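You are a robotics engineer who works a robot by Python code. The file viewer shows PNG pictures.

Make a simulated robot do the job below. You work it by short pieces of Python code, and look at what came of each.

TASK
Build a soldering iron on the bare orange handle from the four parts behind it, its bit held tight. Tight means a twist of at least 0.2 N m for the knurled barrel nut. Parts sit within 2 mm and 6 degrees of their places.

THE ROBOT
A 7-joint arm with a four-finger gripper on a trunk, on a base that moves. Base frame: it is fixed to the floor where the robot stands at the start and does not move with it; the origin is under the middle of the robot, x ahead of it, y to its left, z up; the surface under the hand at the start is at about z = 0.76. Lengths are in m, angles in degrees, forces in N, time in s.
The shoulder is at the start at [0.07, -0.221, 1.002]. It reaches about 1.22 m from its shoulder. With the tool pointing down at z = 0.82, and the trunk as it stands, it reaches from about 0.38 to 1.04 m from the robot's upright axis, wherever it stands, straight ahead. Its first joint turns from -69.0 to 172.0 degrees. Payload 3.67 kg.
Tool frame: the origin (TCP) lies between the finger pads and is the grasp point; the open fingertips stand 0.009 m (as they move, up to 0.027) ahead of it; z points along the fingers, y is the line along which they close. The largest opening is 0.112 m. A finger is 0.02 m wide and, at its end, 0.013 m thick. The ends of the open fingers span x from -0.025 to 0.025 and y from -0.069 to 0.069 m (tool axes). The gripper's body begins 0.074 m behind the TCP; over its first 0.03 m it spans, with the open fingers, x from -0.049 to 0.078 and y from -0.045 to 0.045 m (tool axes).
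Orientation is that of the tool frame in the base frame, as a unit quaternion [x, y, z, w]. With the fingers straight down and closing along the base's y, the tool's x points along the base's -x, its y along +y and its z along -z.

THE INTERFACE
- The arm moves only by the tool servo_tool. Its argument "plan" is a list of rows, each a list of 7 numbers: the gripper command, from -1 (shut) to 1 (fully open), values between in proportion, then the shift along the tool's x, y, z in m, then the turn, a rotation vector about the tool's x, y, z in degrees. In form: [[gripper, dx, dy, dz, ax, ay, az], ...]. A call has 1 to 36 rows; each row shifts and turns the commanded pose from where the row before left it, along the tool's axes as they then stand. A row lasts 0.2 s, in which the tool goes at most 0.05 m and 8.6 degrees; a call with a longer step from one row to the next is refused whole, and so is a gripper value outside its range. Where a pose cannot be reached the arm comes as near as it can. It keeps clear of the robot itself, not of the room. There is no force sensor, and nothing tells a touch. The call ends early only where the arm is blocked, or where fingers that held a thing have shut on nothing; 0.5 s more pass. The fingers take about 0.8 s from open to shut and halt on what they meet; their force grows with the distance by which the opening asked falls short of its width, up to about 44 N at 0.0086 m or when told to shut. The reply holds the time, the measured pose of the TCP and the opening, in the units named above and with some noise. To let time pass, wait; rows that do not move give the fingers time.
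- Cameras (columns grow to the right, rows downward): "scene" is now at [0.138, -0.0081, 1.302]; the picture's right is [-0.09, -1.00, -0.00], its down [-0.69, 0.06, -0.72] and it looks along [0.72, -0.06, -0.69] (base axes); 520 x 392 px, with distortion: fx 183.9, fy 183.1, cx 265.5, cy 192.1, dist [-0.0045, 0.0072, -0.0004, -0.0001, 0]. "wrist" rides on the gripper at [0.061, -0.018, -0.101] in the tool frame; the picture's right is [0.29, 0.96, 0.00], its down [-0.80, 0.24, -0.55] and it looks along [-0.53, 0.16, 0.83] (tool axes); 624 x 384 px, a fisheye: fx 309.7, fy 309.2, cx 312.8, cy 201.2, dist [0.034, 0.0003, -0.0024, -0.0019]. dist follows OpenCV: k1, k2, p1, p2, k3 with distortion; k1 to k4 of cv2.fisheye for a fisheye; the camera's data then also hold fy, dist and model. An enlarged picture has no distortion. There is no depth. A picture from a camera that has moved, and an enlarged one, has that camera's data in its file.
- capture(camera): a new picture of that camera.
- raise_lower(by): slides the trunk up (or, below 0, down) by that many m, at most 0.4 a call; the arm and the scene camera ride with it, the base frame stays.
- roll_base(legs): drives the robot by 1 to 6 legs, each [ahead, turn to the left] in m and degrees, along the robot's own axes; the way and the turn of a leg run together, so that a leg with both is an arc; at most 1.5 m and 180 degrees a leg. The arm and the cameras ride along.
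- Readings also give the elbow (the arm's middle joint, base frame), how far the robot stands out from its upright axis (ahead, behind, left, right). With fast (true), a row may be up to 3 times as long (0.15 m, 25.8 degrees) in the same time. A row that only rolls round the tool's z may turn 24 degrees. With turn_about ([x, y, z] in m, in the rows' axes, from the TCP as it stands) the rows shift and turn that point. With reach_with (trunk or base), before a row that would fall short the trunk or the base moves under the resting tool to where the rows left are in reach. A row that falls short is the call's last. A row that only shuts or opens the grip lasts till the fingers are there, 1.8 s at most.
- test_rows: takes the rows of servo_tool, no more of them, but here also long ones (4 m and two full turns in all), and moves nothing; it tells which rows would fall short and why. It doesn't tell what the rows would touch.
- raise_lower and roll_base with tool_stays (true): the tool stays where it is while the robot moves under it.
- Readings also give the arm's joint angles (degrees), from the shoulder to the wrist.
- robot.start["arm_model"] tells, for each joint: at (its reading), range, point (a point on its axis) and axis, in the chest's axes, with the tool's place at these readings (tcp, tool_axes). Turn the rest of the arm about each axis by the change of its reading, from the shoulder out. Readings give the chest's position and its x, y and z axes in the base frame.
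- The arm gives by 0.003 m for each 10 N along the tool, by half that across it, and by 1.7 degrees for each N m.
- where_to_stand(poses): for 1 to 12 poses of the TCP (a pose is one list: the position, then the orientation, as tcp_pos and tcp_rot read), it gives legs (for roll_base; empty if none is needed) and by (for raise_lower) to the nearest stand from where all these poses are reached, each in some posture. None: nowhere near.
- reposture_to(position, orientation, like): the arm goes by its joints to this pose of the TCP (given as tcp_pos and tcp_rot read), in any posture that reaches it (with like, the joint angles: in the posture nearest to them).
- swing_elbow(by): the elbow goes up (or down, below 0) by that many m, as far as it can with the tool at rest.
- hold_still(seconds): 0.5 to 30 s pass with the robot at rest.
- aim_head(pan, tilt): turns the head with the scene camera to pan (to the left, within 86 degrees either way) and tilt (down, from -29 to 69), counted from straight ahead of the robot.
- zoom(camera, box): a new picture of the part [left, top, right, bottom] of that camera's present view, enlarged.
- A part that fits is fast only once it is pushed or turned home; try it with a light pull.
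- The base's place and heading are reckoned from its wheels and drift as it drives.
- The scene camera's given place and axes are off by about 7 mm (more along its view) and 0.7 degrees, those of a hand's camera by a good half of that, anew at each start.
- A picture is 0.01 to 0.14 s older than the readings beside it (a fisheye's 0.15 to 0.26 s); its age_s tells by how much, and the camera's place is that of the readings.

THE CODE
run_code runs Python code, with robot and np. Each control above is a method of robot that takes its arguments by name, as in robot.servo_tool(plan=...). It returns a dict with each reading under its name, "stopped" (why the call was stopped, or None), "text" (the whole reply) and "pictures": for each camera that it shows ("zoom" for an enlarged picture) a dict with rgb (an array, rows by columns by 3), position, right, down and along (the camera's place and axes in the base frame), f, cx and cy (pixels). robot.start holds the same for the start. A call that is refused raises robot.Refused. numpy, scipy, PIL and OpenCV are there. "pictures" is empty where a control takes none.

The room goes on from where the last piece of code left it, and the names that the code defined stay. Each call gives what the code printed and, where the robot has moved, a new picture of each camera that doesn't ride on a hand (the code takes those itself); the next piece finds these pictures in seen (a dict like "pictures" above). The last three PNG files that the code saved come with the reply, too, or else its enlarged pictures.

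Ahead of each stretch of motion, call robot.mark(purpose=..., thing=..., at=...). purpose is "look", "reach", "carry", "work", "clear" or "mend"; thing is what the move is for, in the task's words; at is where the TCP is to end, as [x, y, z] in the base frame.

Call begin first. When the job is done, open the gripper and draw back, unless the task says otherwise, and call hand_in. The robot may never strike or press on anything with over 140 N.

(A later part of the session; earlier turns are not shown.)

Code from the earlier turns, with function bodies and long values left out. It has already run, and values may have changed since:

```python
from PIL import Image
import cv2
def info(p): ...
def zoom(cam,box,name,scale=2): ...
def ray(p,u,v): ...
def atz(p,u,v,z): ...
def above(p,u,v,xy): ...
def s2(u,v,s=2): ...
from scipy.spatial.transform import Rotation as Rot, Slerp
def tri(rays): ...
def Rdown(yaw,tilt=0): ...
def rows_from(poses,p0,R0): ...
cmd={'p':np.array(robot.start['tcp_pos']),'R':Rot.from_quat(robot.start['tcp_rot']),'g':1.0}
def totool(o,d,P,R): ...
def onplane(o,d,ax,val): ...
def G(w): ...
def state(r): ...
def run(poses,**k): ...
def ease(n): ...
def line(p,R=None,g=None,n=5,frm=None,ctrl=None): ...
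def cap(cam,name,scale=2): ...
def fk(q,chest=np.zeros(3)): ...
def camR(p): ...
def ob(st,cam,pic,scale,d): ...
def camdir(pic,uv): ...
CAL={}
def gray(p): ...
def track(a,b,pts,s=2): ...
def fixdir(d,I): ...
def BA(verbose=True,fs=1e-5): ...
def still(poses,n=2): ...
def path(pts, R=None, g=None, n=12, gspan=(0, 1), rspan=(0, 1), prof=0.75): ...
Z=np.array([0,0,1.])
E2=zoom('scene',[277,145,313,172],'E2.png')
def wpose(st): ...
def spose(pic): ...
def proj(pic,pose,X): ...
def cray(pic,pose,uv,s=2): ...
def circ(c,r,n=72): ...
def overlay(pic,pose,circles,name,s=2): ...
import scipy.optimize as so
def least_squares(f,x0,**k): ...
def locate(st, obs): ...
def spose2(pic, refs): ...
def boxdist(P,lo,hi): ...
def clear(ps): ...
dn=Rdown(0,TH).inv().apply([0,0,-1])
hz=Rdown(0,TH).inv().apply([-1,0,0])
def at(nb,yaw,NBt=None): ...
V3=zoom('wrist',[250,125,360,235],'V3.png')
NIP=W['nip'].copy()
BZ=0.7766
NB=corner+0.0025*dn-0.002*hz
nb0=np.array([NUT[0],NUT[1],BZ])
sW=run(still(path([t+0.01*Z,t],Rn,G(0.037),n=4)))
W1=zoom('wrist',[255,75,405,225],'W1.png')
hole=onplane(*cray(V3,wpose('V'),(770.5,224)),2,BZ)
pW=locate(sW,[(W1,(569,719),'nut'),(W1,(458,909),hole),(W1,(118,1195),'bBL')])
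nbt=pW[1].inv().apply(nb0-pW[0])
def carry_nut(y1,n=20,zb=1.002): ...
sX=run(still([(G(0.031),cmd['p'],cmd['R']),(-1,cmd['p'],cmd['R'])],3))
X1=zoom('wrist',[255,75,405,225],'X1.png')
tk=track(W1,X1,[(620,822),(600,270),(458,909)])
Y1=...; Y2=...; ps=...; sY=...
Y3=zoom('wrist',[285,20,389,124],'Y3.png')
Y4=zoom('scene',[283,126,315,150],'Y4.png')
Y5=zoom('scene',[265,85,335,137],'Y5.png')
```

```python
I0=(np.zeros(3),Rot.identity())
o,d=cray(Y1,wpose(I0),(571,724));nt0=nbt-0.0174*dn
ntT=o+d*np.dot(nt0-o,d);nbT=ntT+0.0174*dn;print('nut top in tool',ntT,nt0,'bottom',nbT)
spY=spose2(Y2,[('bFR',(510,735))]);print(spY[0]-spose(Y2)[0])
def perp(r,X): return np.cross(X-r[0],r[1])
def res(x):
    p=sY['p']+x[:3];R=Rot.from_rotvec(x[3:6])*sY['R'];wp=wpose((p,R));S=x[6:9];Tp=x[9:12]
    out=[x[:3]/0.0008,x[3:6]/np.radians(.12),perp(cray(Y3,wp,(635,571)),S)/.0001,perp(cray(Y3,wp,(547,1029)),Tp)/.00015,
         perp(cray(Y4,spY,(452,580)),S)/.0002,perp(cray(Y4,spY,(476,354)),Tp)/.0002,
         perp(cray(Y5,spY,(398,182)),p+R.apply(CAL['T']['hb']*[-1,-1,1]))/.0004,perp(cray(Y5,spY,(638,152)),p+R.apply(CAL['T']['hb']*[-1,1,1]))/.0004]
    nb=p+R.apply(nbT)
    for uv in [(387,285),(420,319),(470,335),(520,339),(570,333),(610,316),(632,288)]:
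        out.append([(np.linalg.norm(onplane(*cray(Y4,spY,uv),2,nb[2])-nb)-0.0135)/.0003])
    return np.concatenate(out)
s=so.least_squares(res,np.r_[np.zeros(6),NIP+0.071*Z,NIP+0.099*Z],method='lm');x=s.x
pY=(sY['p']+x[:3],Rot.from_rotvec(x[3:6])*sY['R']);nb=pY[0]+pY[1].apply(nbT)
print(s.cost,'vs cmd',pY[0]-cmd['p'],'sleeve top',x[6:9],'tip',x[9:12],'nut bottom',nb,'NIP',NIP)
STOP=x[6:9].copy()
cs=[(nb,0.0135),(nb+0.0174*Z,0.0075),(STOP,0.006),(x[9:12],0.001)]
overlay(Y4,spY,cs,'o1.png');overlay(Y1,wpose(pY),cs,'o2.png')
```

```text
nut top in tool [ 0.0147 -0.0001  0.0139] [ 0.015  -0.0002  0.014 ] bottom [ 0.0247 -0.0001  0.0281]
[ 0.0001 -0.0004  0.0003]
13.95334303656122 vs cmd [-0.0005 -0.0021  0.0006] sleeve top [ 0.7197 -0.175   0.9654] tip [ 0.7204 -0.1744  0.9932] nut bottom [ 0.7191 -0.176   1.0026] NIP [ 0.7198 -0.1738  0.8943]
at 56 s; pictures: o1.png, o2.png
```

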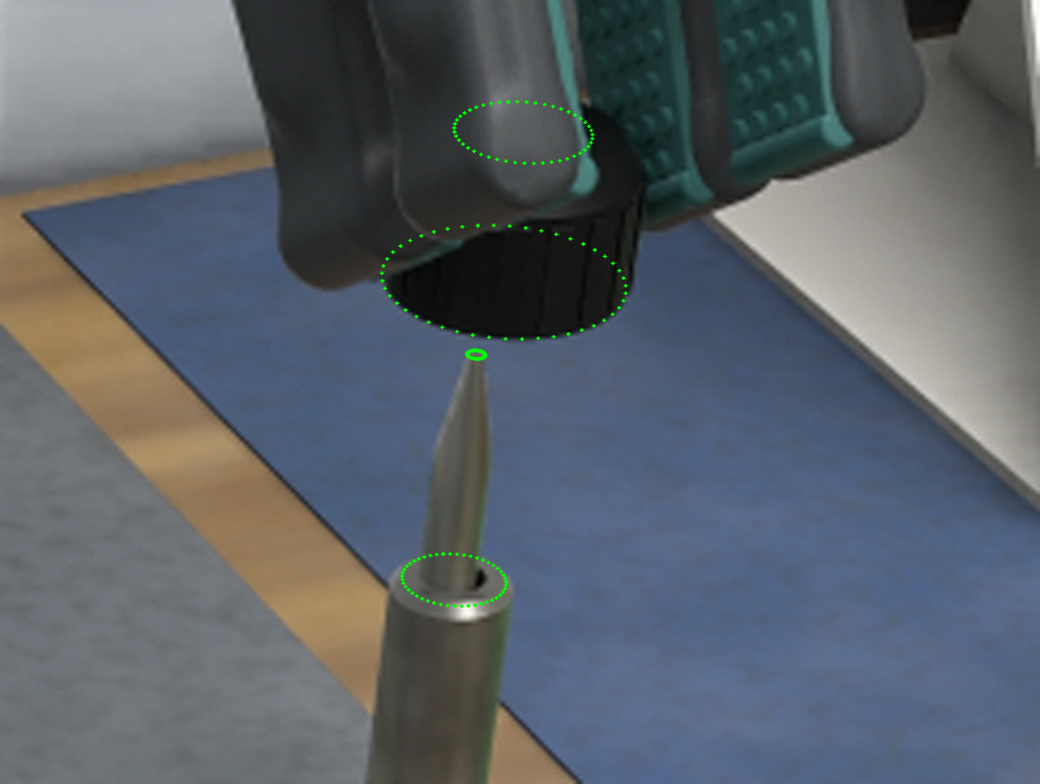

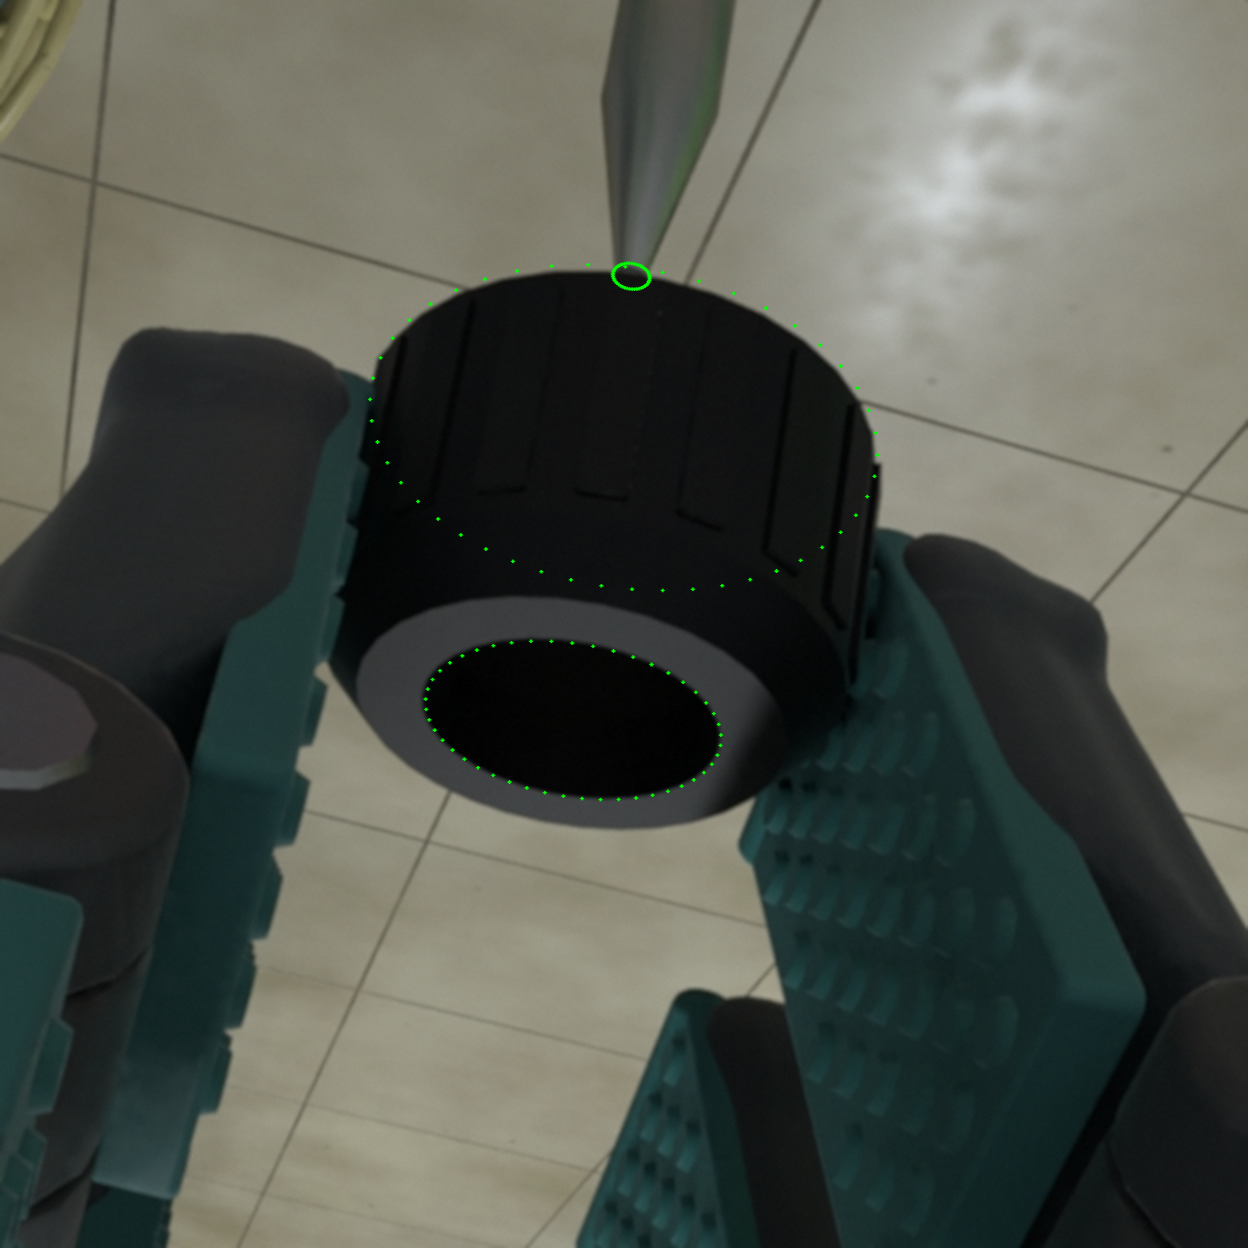

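```python
RY=cmd['R'];p0=cmd['p']+np.array([0.0008,0.0016,0])
sZ=run([(-1,p0-h*Z,RY) for h in (0.005,0.016,0.029,0.040,0.047,0.052,0.056)])
if (sZ['p']-cmd['p'])[2]<0.003:
    sZ=run(still([(-1,p0+[0,0.0003,0]-h*Z,RY) for h in (0.063,0.075,0.087,0.097,0.103,0.105)]))
Z1=zoom('wrist',[255,40,405,190],'Z1.png')
Z2=zoom('scene',[277,145,313,172],'Z2.png')
Z3=zoom('wrist',[255,0,405,120],'Z3.png')
```

```text
t 57.6 stopped None tcp [ 0.7168 -0.1737  0.9835] err mm [ 0.4 -0.4  0.3] rot err [-0.01 -0.14 -0.17] open 0.0268 q [124.5, 28.0, 54.1, 84.3, -41.2, -108.4, -151.1] chest [0.0004, -0.0004, 1.0016]
t 59.5 stopped None tcp [ 0.7172 -0.1739  0.9353] err mm [ 0.8 -0.9  1.1] rot err [-0.01 -0.14 -0.17] open 0.0268 q [121.7, 28.5, 53.5, 86.0, -43.2, -104.9, -150.8] chest [0.0004, -0.0003, 1.0014]
at 59 s; pictures: scene, Z1.png, Z2.png, Z3.png
```

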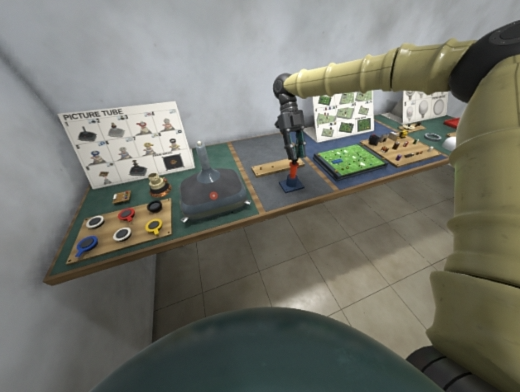

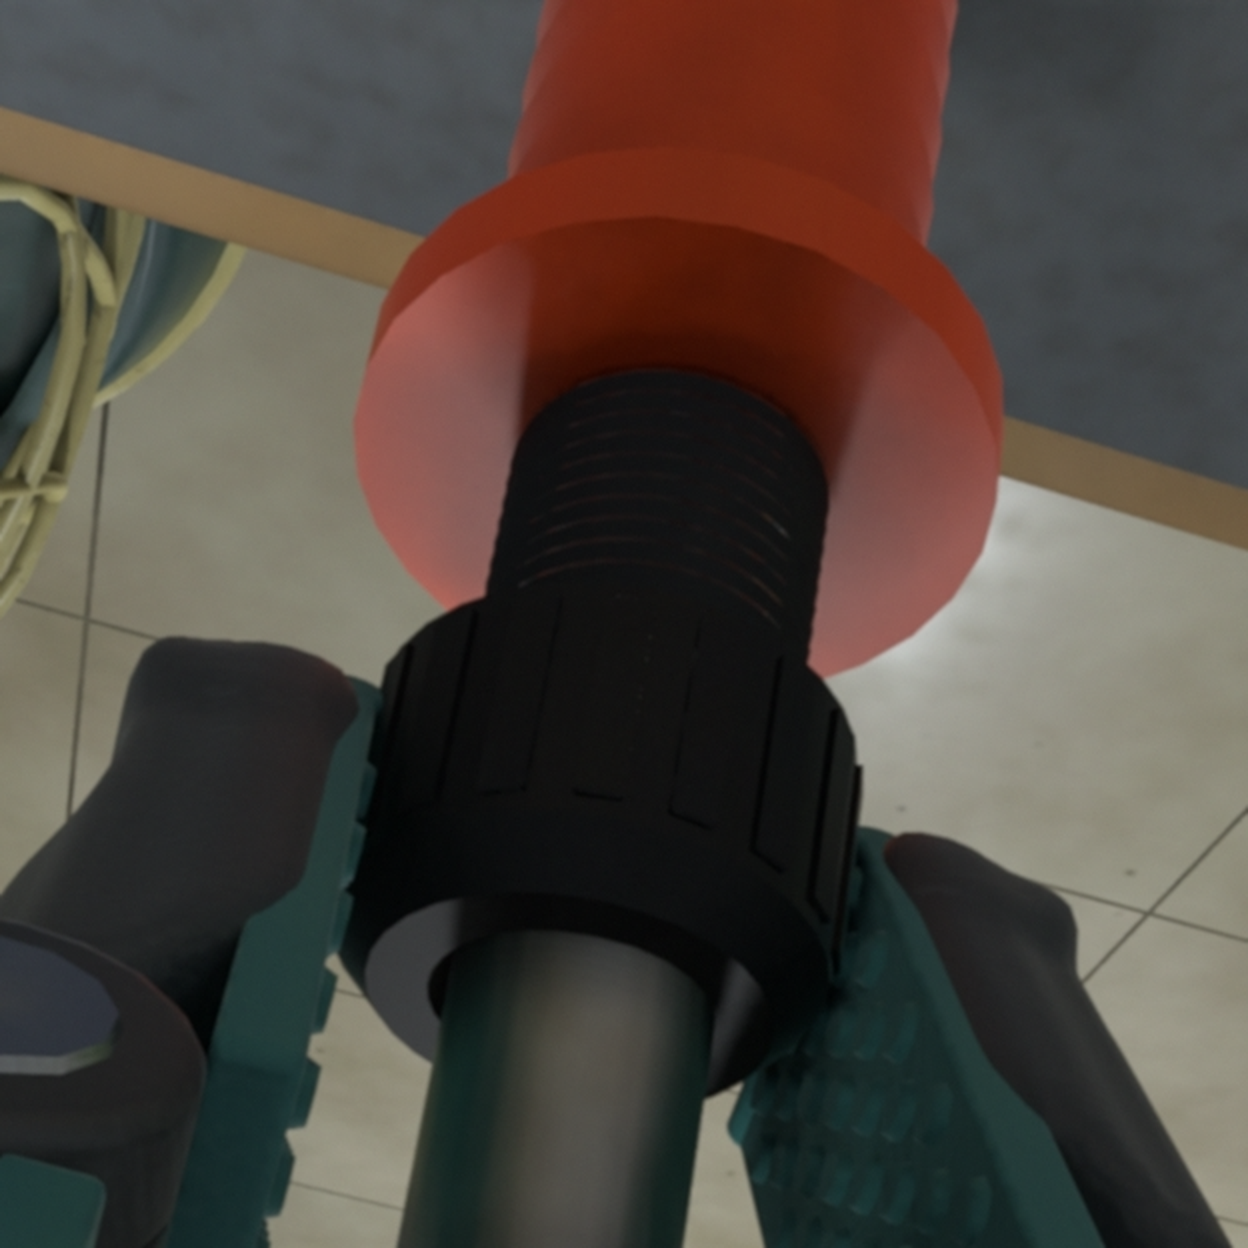

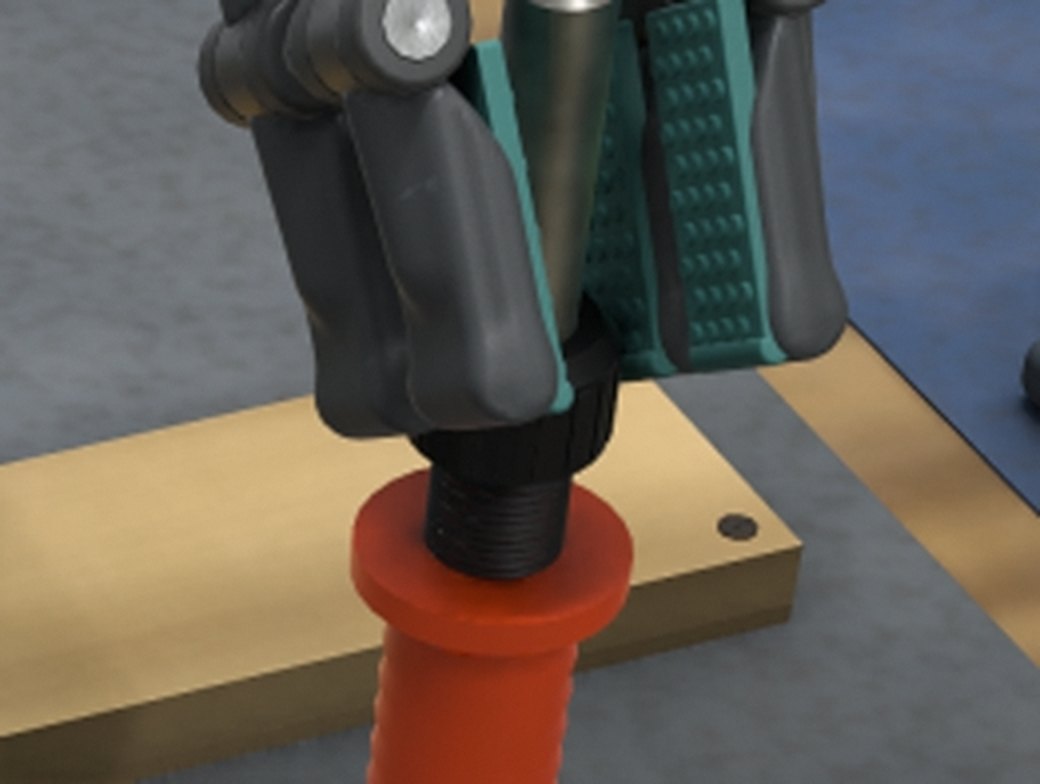

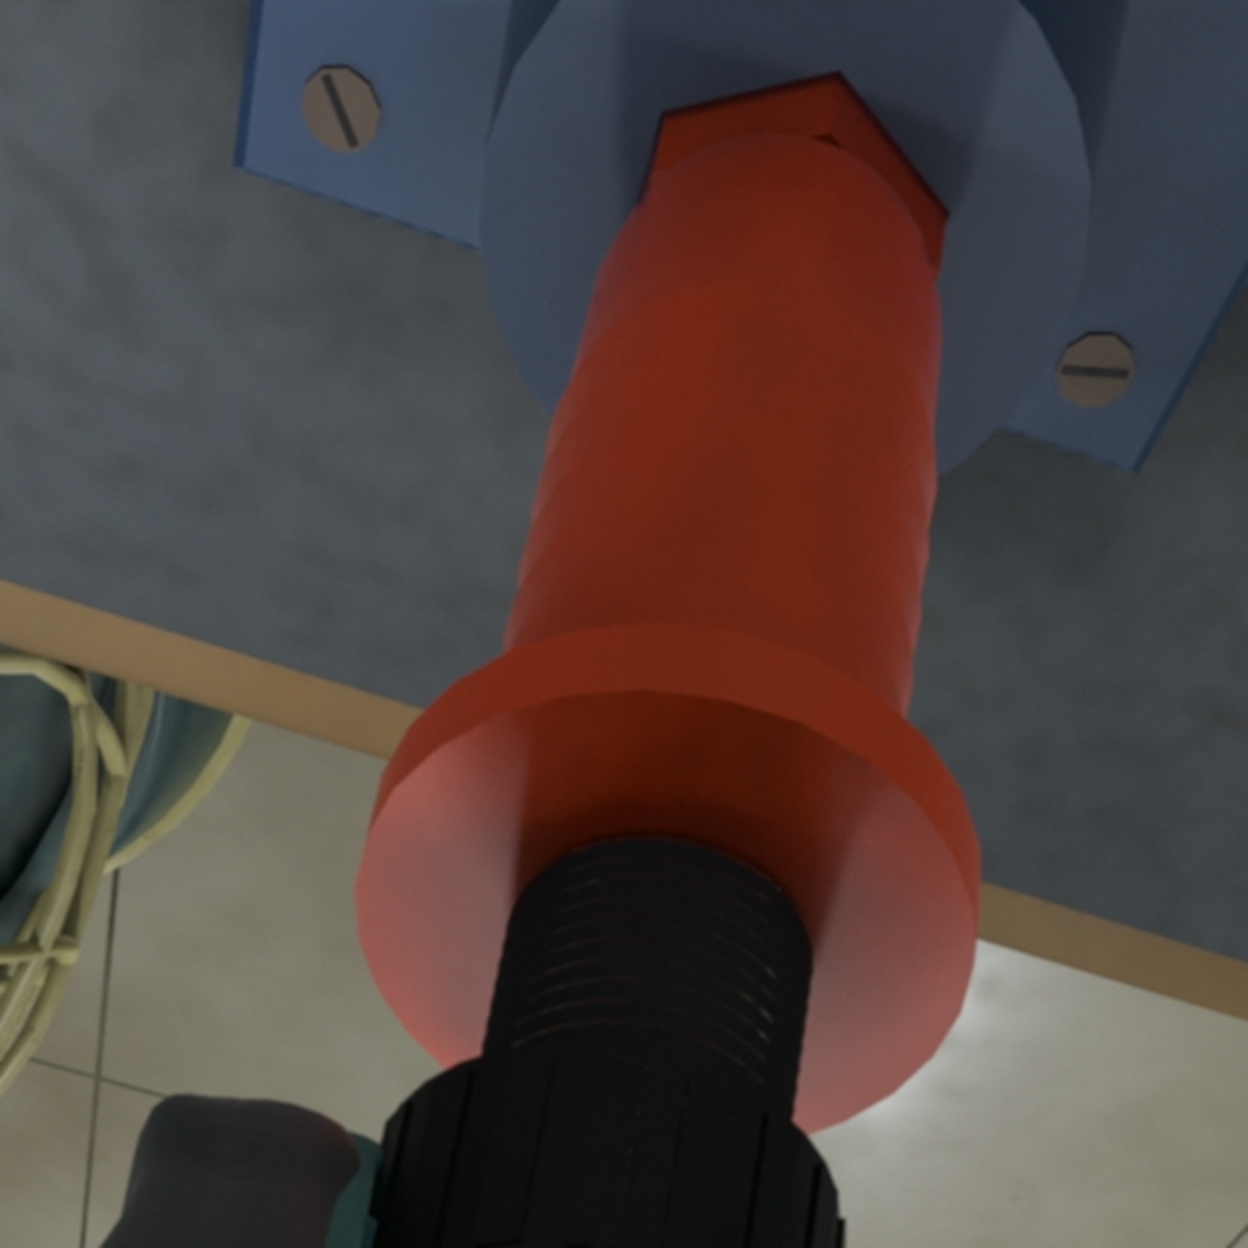

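```python
from scipy.ndimage import map_coordinates, gaussian_filter
ey=np.array([0,1.,0])
def tcirc(c,r,a): return np.array(c)+r*(np.outer(np.cos(a),hz)+np.outer(np.sin(a),ey))
def fitcirc(pic,c0,r,angs,name=None,rng=(14,5,3)):
    im=gaussian_filter(np.sqrt(pic['rgb'].astype(float)),(0.8,0.8,0));wp=wpose(I0);c=np.array(c0,float);a=np.radians(angs)
    for L in rng:
        u=proj(pic,wp,tcirc(c,r,a));t=proj(pic,wp,tcirc(c,r,a+1e-3))-u;n=np.c_[t[:,1],-t[:,0]];n/=np.linalg.norm(n,axis=1)[:,None]
        s=np.arange(-L,L+.01,0.25);P=u[:,None]+n[:,None]*s[None,:,None]
        v=np.stack([map_coordinates(im[...,k],[P[...,1],P[...,0]],order=1,mode='nearest') for k in range(3)],-1)
        g=np.linalg.norm(v[:,4:]-v[:,:-4],axis=2);E=u+n*s[2:-2][g.argmax(1)][:,None]
        f=lambda x:np.sum((proj(pic,wp,tcirc(x*1e-3,r,a))-E)*n,1)
        so_=so.least_squares(f,c*1e3,loss='cauchy',f_scale=L/4);c=so_.x*1e-3
    if name:
        I=np.array(Image.fromarray((255*(pic['rgb']/255.)**0.6).astype(np.uint8)).resize((1248,1248),Image.LANCZOS))
        for q in proj(pic,wp,tcirc(c,r,a)): cv2.circle(I,tuple(np.round((q+.5)*2-.5).astype(int).tolist()),2,(0,255,0),-1)
        Image.fromarray(I).save(name)
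    return c,float(np.median(np.abs(so_.fun)))
FA=np.arange(-135,136,3.)
def rel(c,nb=None):
    d=c-(nbT if nb is None else nb);return np.round(np.array([d@hz,d[1],d@dn])*1e3,2)
cZ,e=fitcirc(Z1,nbT+0.0195*dn,0.019,FA,'o1.png');print('collar rel. nut (hz,y,down) mm',rel(cZ),e)
pZ=locate(sZ,[(Z3,(341,110),'sFL'),(Z3,(1095,372),'sFR')])
print('collar',pZ[0]+pZ[1].apply(cZ),'nut',pZ[0]+pZ[1].apply(nbT))
spZ=spose2(Z2,[('bFR',(737,526))])
overlay(Z2,spZ,[(pZ[0]+pZ[1].apply(cZ),0.019),(pZ[0]+pZ[1].apply(nbT),0.0135)],'o2.png')
print(track(E2,Z2,[(736,528),(352,550),(632,555),(490,655)]))
```

```text
collar rel. nut (hz,y,down) mm [-0.47  0.6  19.39] 0.4533302295686347
located [ 0.716  -0.1745  0.9354] vs cmd [-0.38 -1.48  1.19] [-0.02 -0.06 -0.13] cost 2.0
collar [ 0.7197 -0.1741  0.8788] nut [ 0.72   -0.1734  0.8982]
[[  0.0463  -1.0422]
 [-53.6049  54.4479]
 [  1.6196  -1.812 ]
 [ -7.5009  -1.7008]]
at 59 s; pictures: o1.png, o2.png
```

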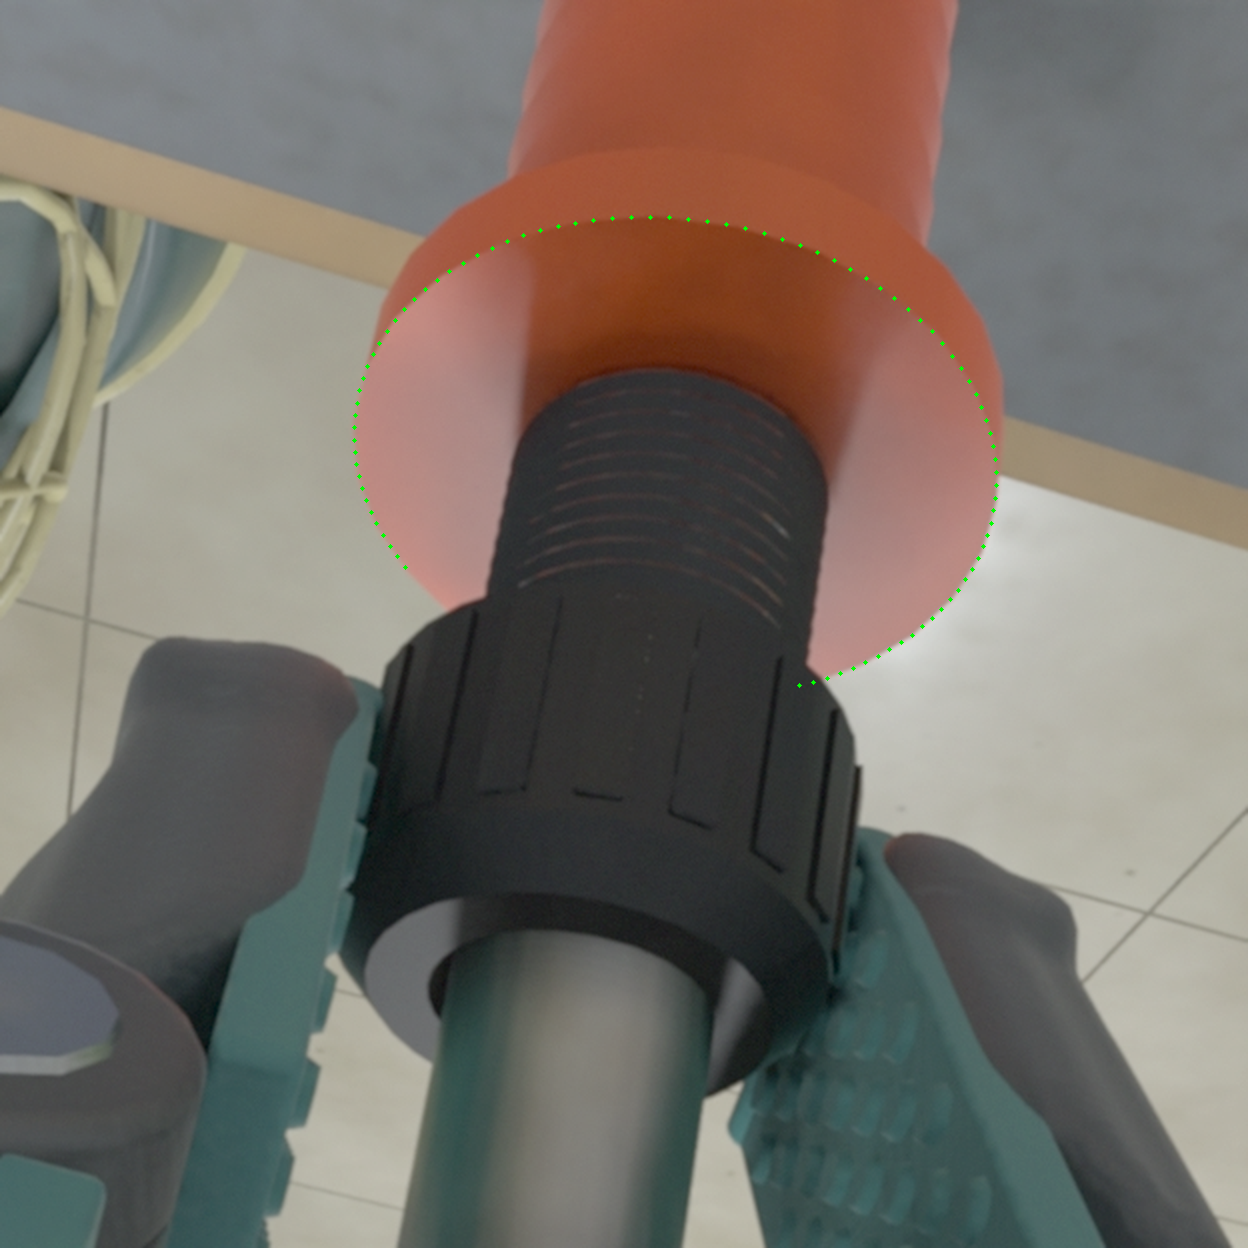

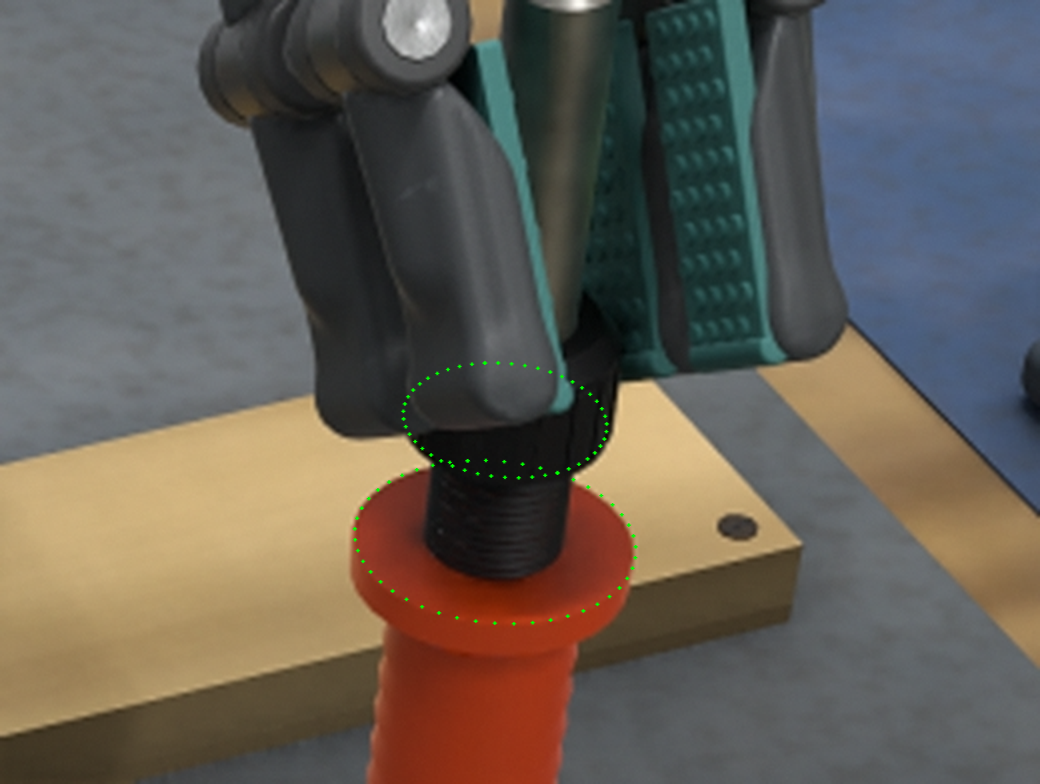

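```python
FA=np.r_[np.arange(-66,70,2.)]
def meas(c0,name='o1.png',angs=None):
    pic=robot.zoom(camera='wrist',box=[245,45,405,205])['pictures']['zoom']
    best=None
    for dz in (0,0.002,0.004,-0.002):
        c,e=fitcirc(pic,c0+dz*dn,0.019,np.arange(-110,100,2.) if angs is None else angs)
        if best is None or e<best[1]-0.02: best=(c,e)
    c,e=fitcirc(pic,best[0],0.019,np.arange(-110,100,2.) if angs is None else angs,name,rng=(3,))
    print('collar rel. nut (hz,y,down) mm',rel(c),round(e,2));return c,pic
p0=cmd['p']+np.array([-0.0002,-0.0004,0])
s1=run(still([(-1,p0-h*Z,RY) for h in (0.0015,0.0035,0.0055,0.0075)]))
c1,pic1=meas(nbT+0.012*dn)
a2=zoom('scene',[270,122,330,172],'a2.png')
```

```text
t 61.1 stopped None tcp [ 0.7164 -0.1738  0.9279] err mm [ 0.2 -0.4  1.2] rot err [ 0.04 -0.24 -0.06] open 0.0268 q [121.4, 28.5, 53.3, 86.3, -43.5, -104.3, -150.8] chest [0.0005, -0.0004, 1.0014]
collar rel. nut (hz,y,down) mm [-0.95  0.14 11.86] 0.26
at 61 s; pictures: scene, o1.png, a2.png
```

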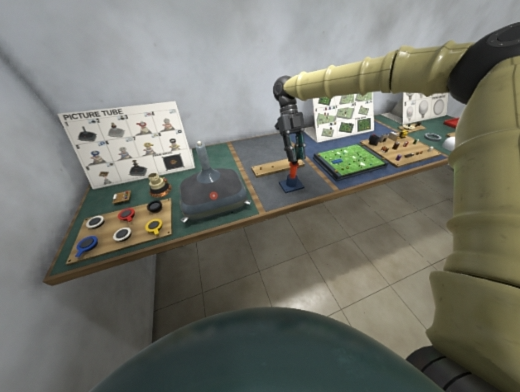

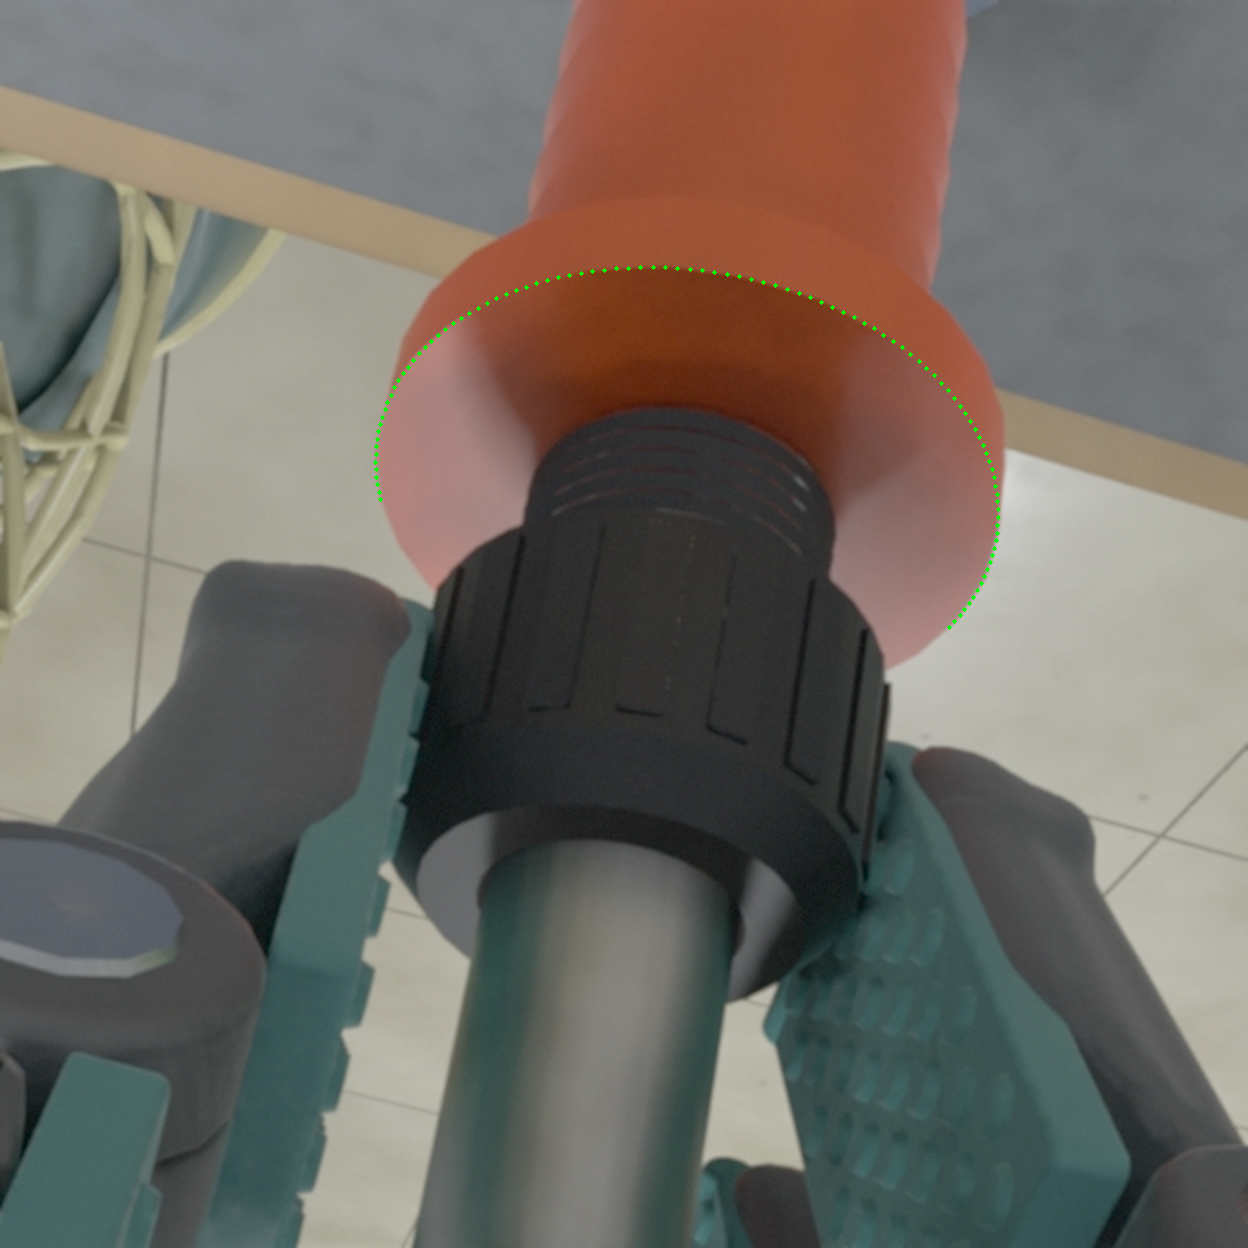

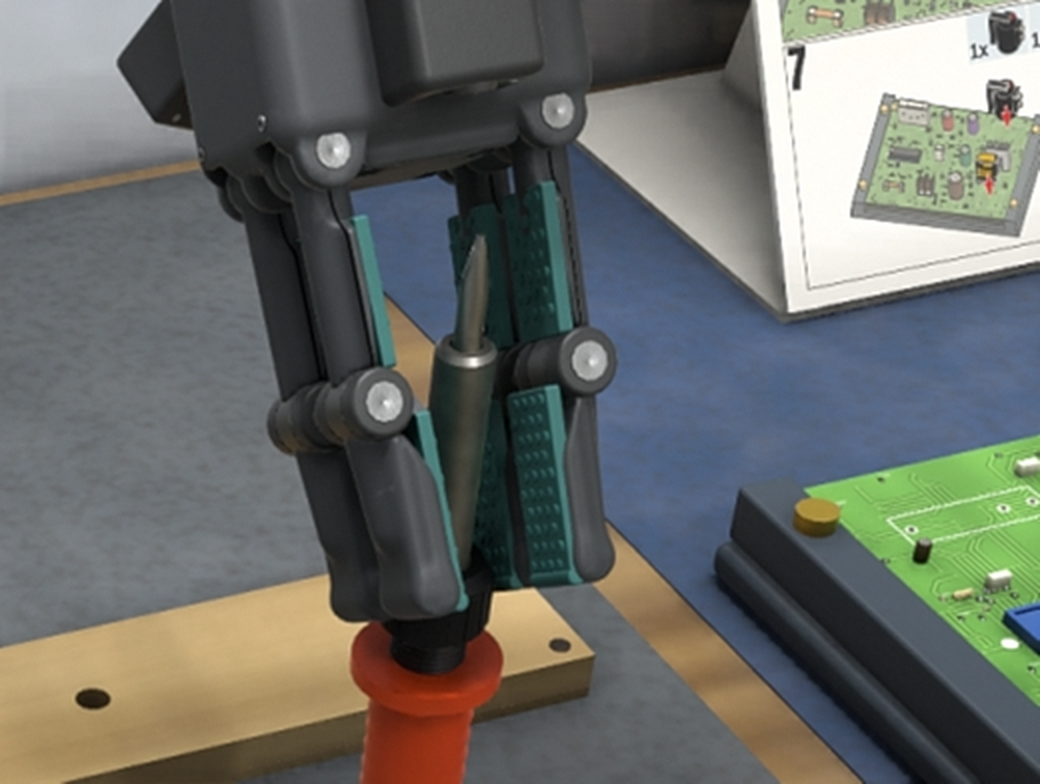

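```python
p0=cmd['p']+np.array([-0.0002,0,0])
s2_=run(still([(-1,p0-h*Z,RY) for h in (0.002,0.004)]))
c2,pic2=meas(nbT+0.008*dn)
```

```text
t 62.0 stopped None tcp [ 0.7161 -0.1738  0.9278] err mm [ 0.1 -0.4  5.1] rot err [-0.11 -0.52  0.11] open 0.0268 q [121.4, 28.5, 53.2, 86.4, -43.6, -104.1, -150.8] chest [0.0001, -0.0003, 1.0016]
collar rel. nut (hz,y,down) mm [-0.96  0.14 11.85] 0.28
at 62 s; pictures: scene, o1.png
```

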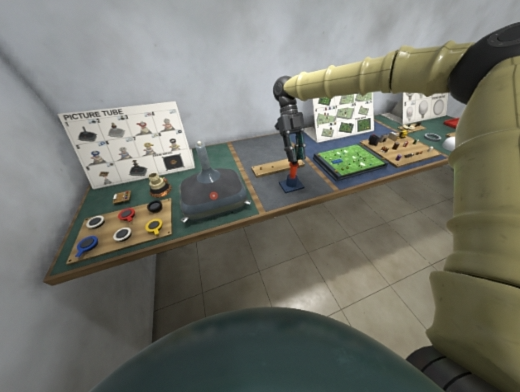

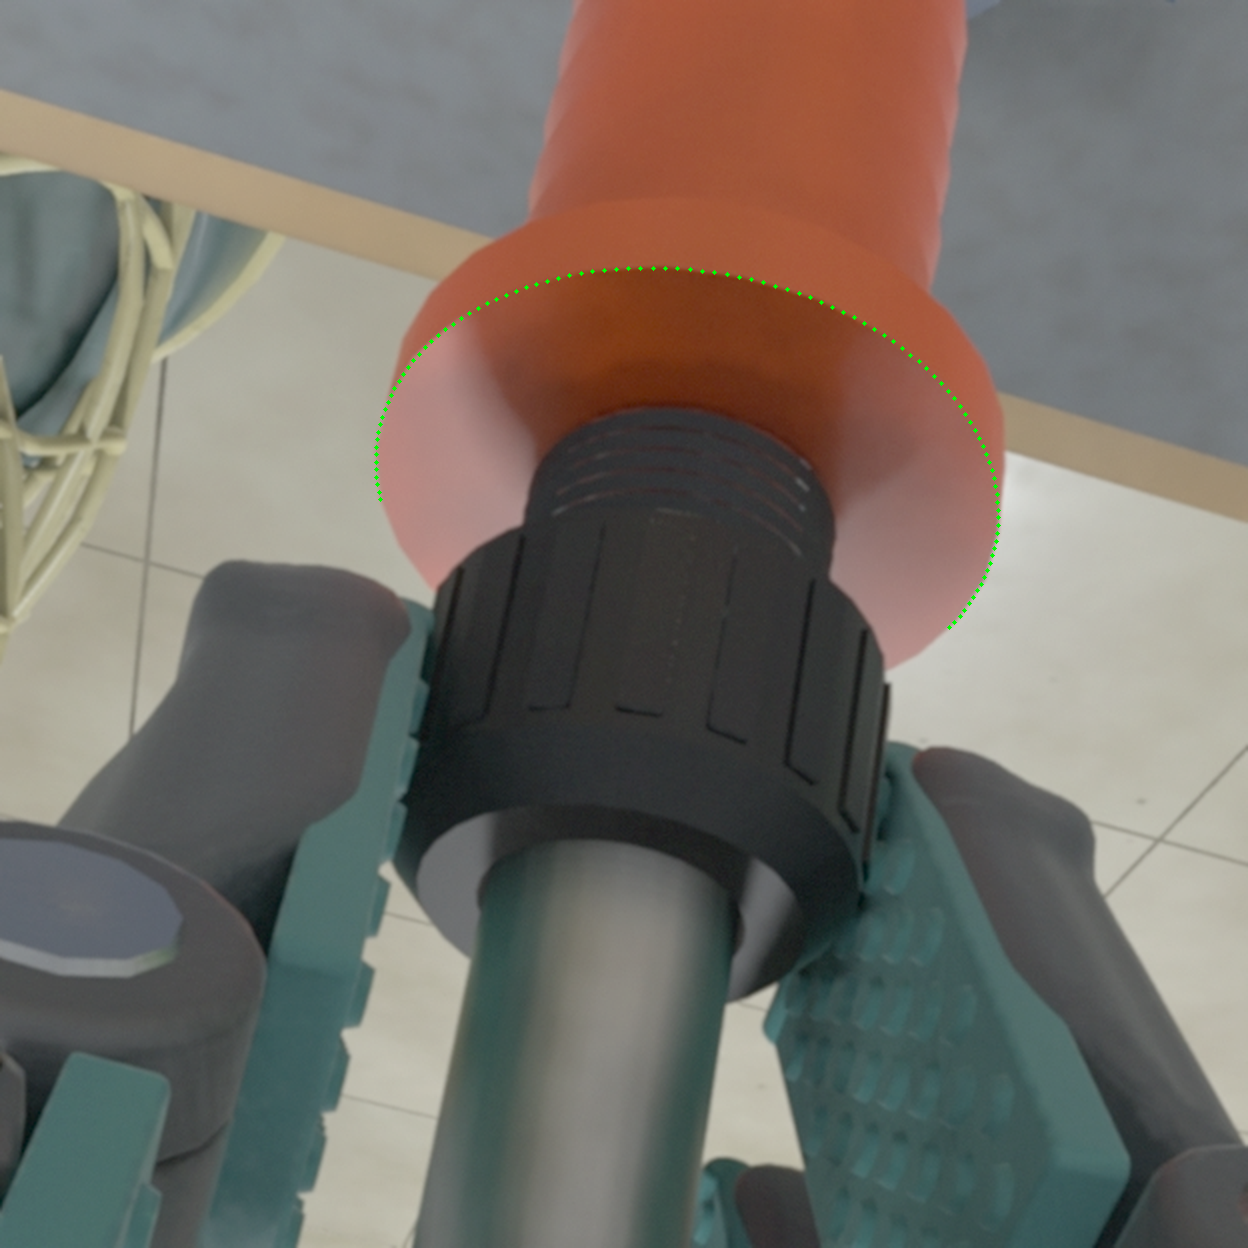

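```python
C0=cmd['p']+cmd['R'].apply(nbT);print('commanded nut bottom',C0,C0[:2]-NIP[:2])
zc0=C0[2]+0.004   # commanded height at first contact
OFF={195:C0[:2]-NIP[:2],100:np.array([0.0005,-0.0001]),45:np.array([0.0002,0.0]),-140:np.array([0.0002,0.0008])}
def offs(y):
    k=sorted(OFF);return np.array([np.interp(y,k,[OFF[i][j] for i in k]) for j in (0,1)])
def nutpose(y,z): return at(np.r_[NIP[:2]+offs(y),z],y,nbT)
GT=G(0.0223);yaw=195.
def turn(y1,z0,z1,g,step=8.3,tail=2):
    global yaw
    n=int(np.ceil(abs(y1-yaw)/step))+1;w=np.r_[0.5,np.ones(n-2),0.5];s=np.cumsum(w)/w.sum()
    ps=[(g,*nutpose(yaw+(y1-yaw)*u,z0+(z1-z0)*u)) for u in s]
    st=run(still(ps,tail));yaw=y1;return st
seq=[(GT,*nutpose(y,zc0-0.002)) for y in np.arange(185,-140,-10)]
print(robot.test_rows(plan=rows_from(seq,cmd['p'],cmd['R']))['text'])
robot.mark(purpose='work',thing='knurled barrel nut',at=nutpose(-125,zc0-0.001)[0].tolist())
s3=turn(95,zc0-0.0022,zc0-0.0026,GT)
c3,pic3=meas(c2)
a3=zoom('scene',[270,122,330,172],'a3.png')
b3=cap('wrist','b3.png')
```

```text
commanded nut bottom [ 0.72   -0.1723  0.8855] [0.0001 0.0015]
every row is in reach
t 65.3 stopped None tcp [ 0.7185 -0.1716  0.9267] err mm [-1.4 -1.8  2.6] rot err [ 0.09 -0.33 -0.18] open 0.0268 q [137.1, 43.1, 36.5, 104.4, -23.9, -52.1, -74.2] chest [0.0, -0.0011, 1.0022]
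collar rel. nut (hz,y,down) mm [-1.04  0.19 11.7 ] 0.27
at 65 s; pictures: scene, o1.png, a3.png, b3.png
```

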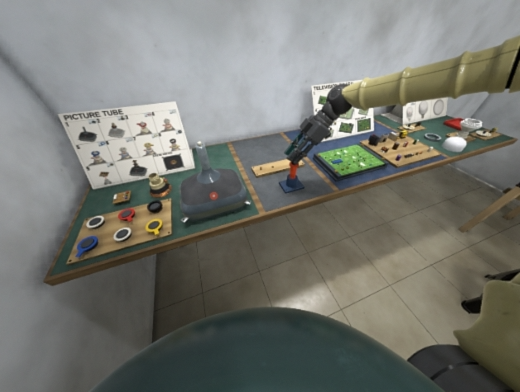

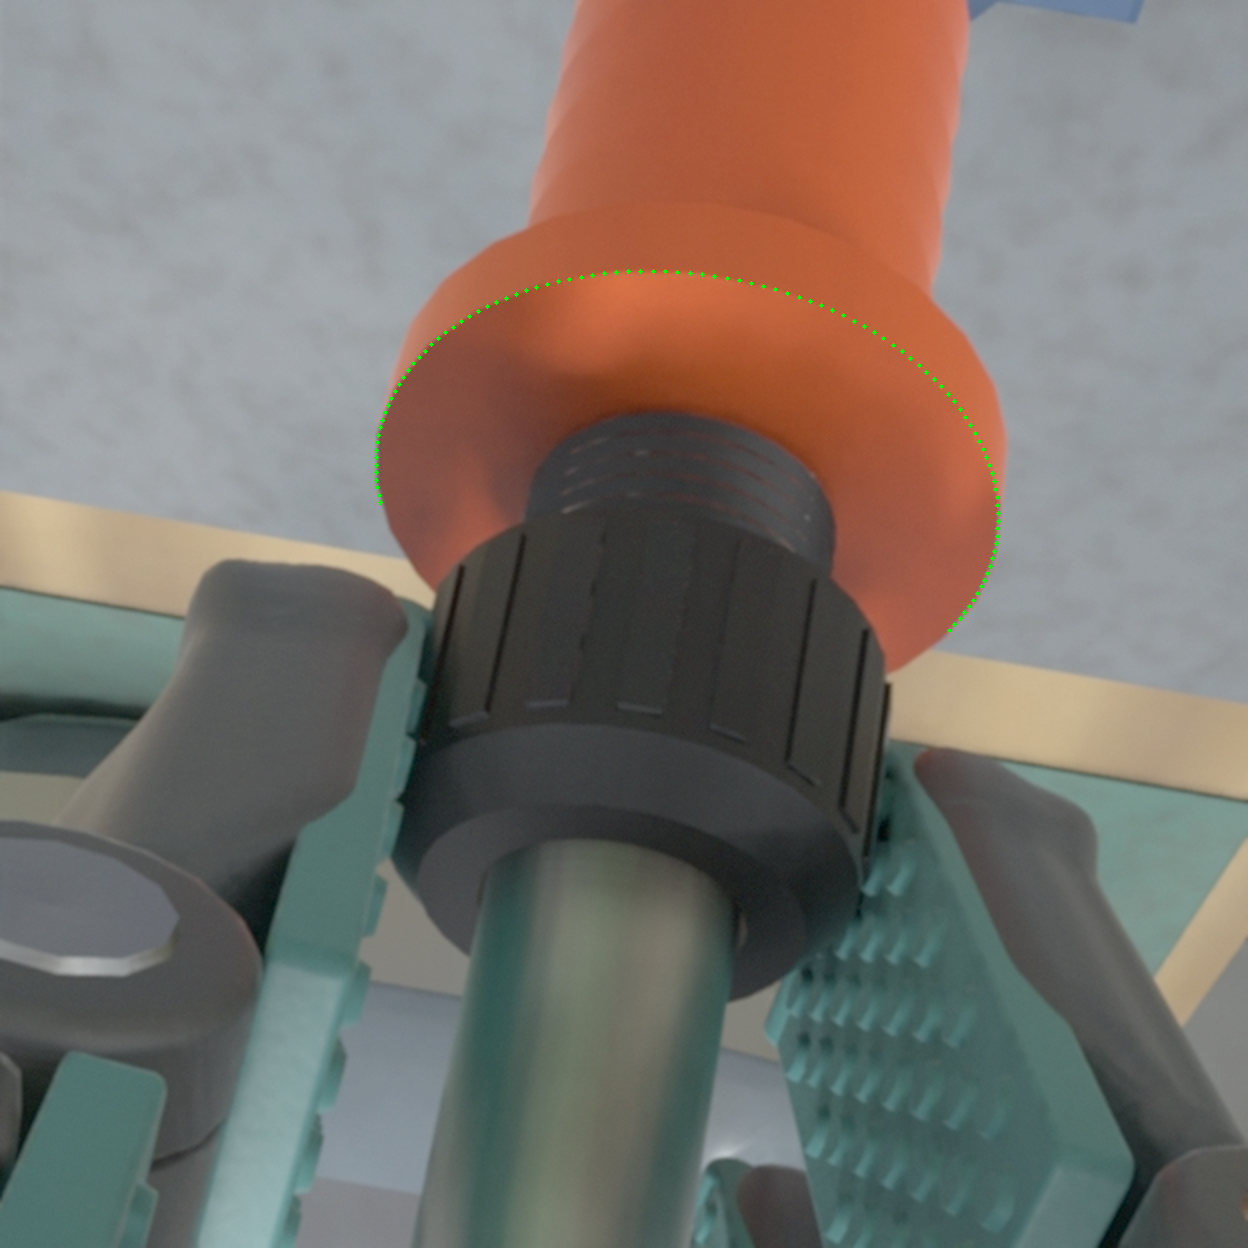

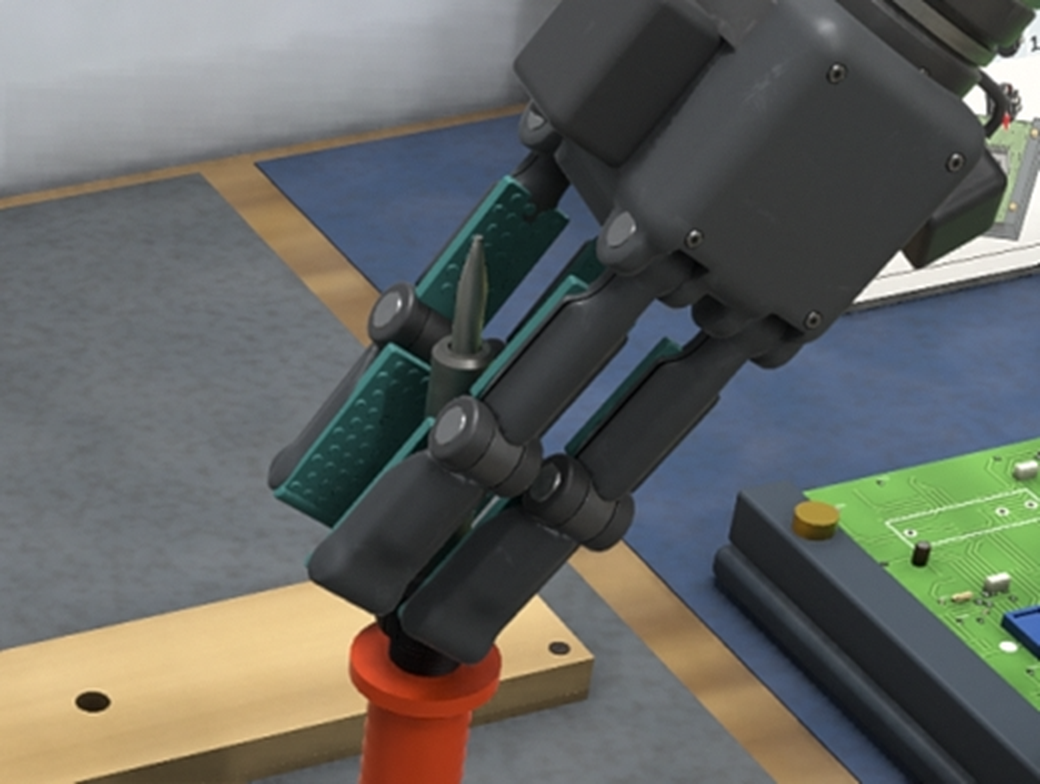

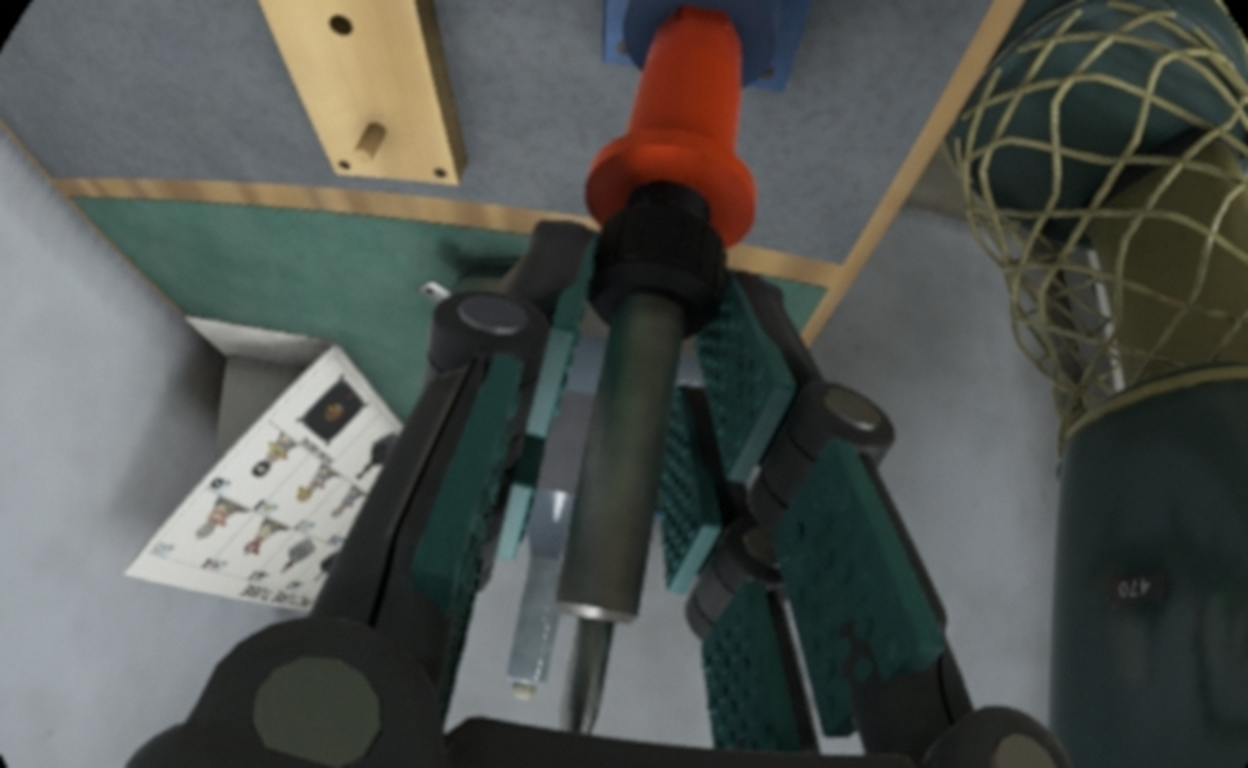

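```python
def gap(c):
    o=CAL['c'];d=c-o;t=((nbT-o)@hz-0.00096)/(d@hz);return round(float((o+t*d-nbT)@dn*1e3),2)
def yawerr(st): return round(float((st['R']*st['cR'].inv()).as_rotvec(degrees=True)[2]),2)
print(gap(c2),gap(c3))
s4=turn(-15,zc0-0.0026,zc0-0.0029,GT)
c4,pic4=meas(c3);print(gap(c4))
a4=zoom('scene',[270,122,330,172],'a4.png')
b4=cap('wrist','b4.png')
```

```text
11.85 11.64
t 70.5 stopped None tcp [ 0.7239 -0.1739  0.9269] err mm [-0.1  0.6  3.1] rot err [-0.13  0.05  0.14] open 0.0268 q [146.4, 29.3, 33.9, 122.2, -97.0, -51.0, 98.4] chest [-0.0003, -0.0008, 1.0019]
collar rel. nut (hz,y,down) mm [-0.85  0.12 11.3 ] 0.25
11.39
at 71 s; pictures: scene, o1.png, a4.png, b4.png
```

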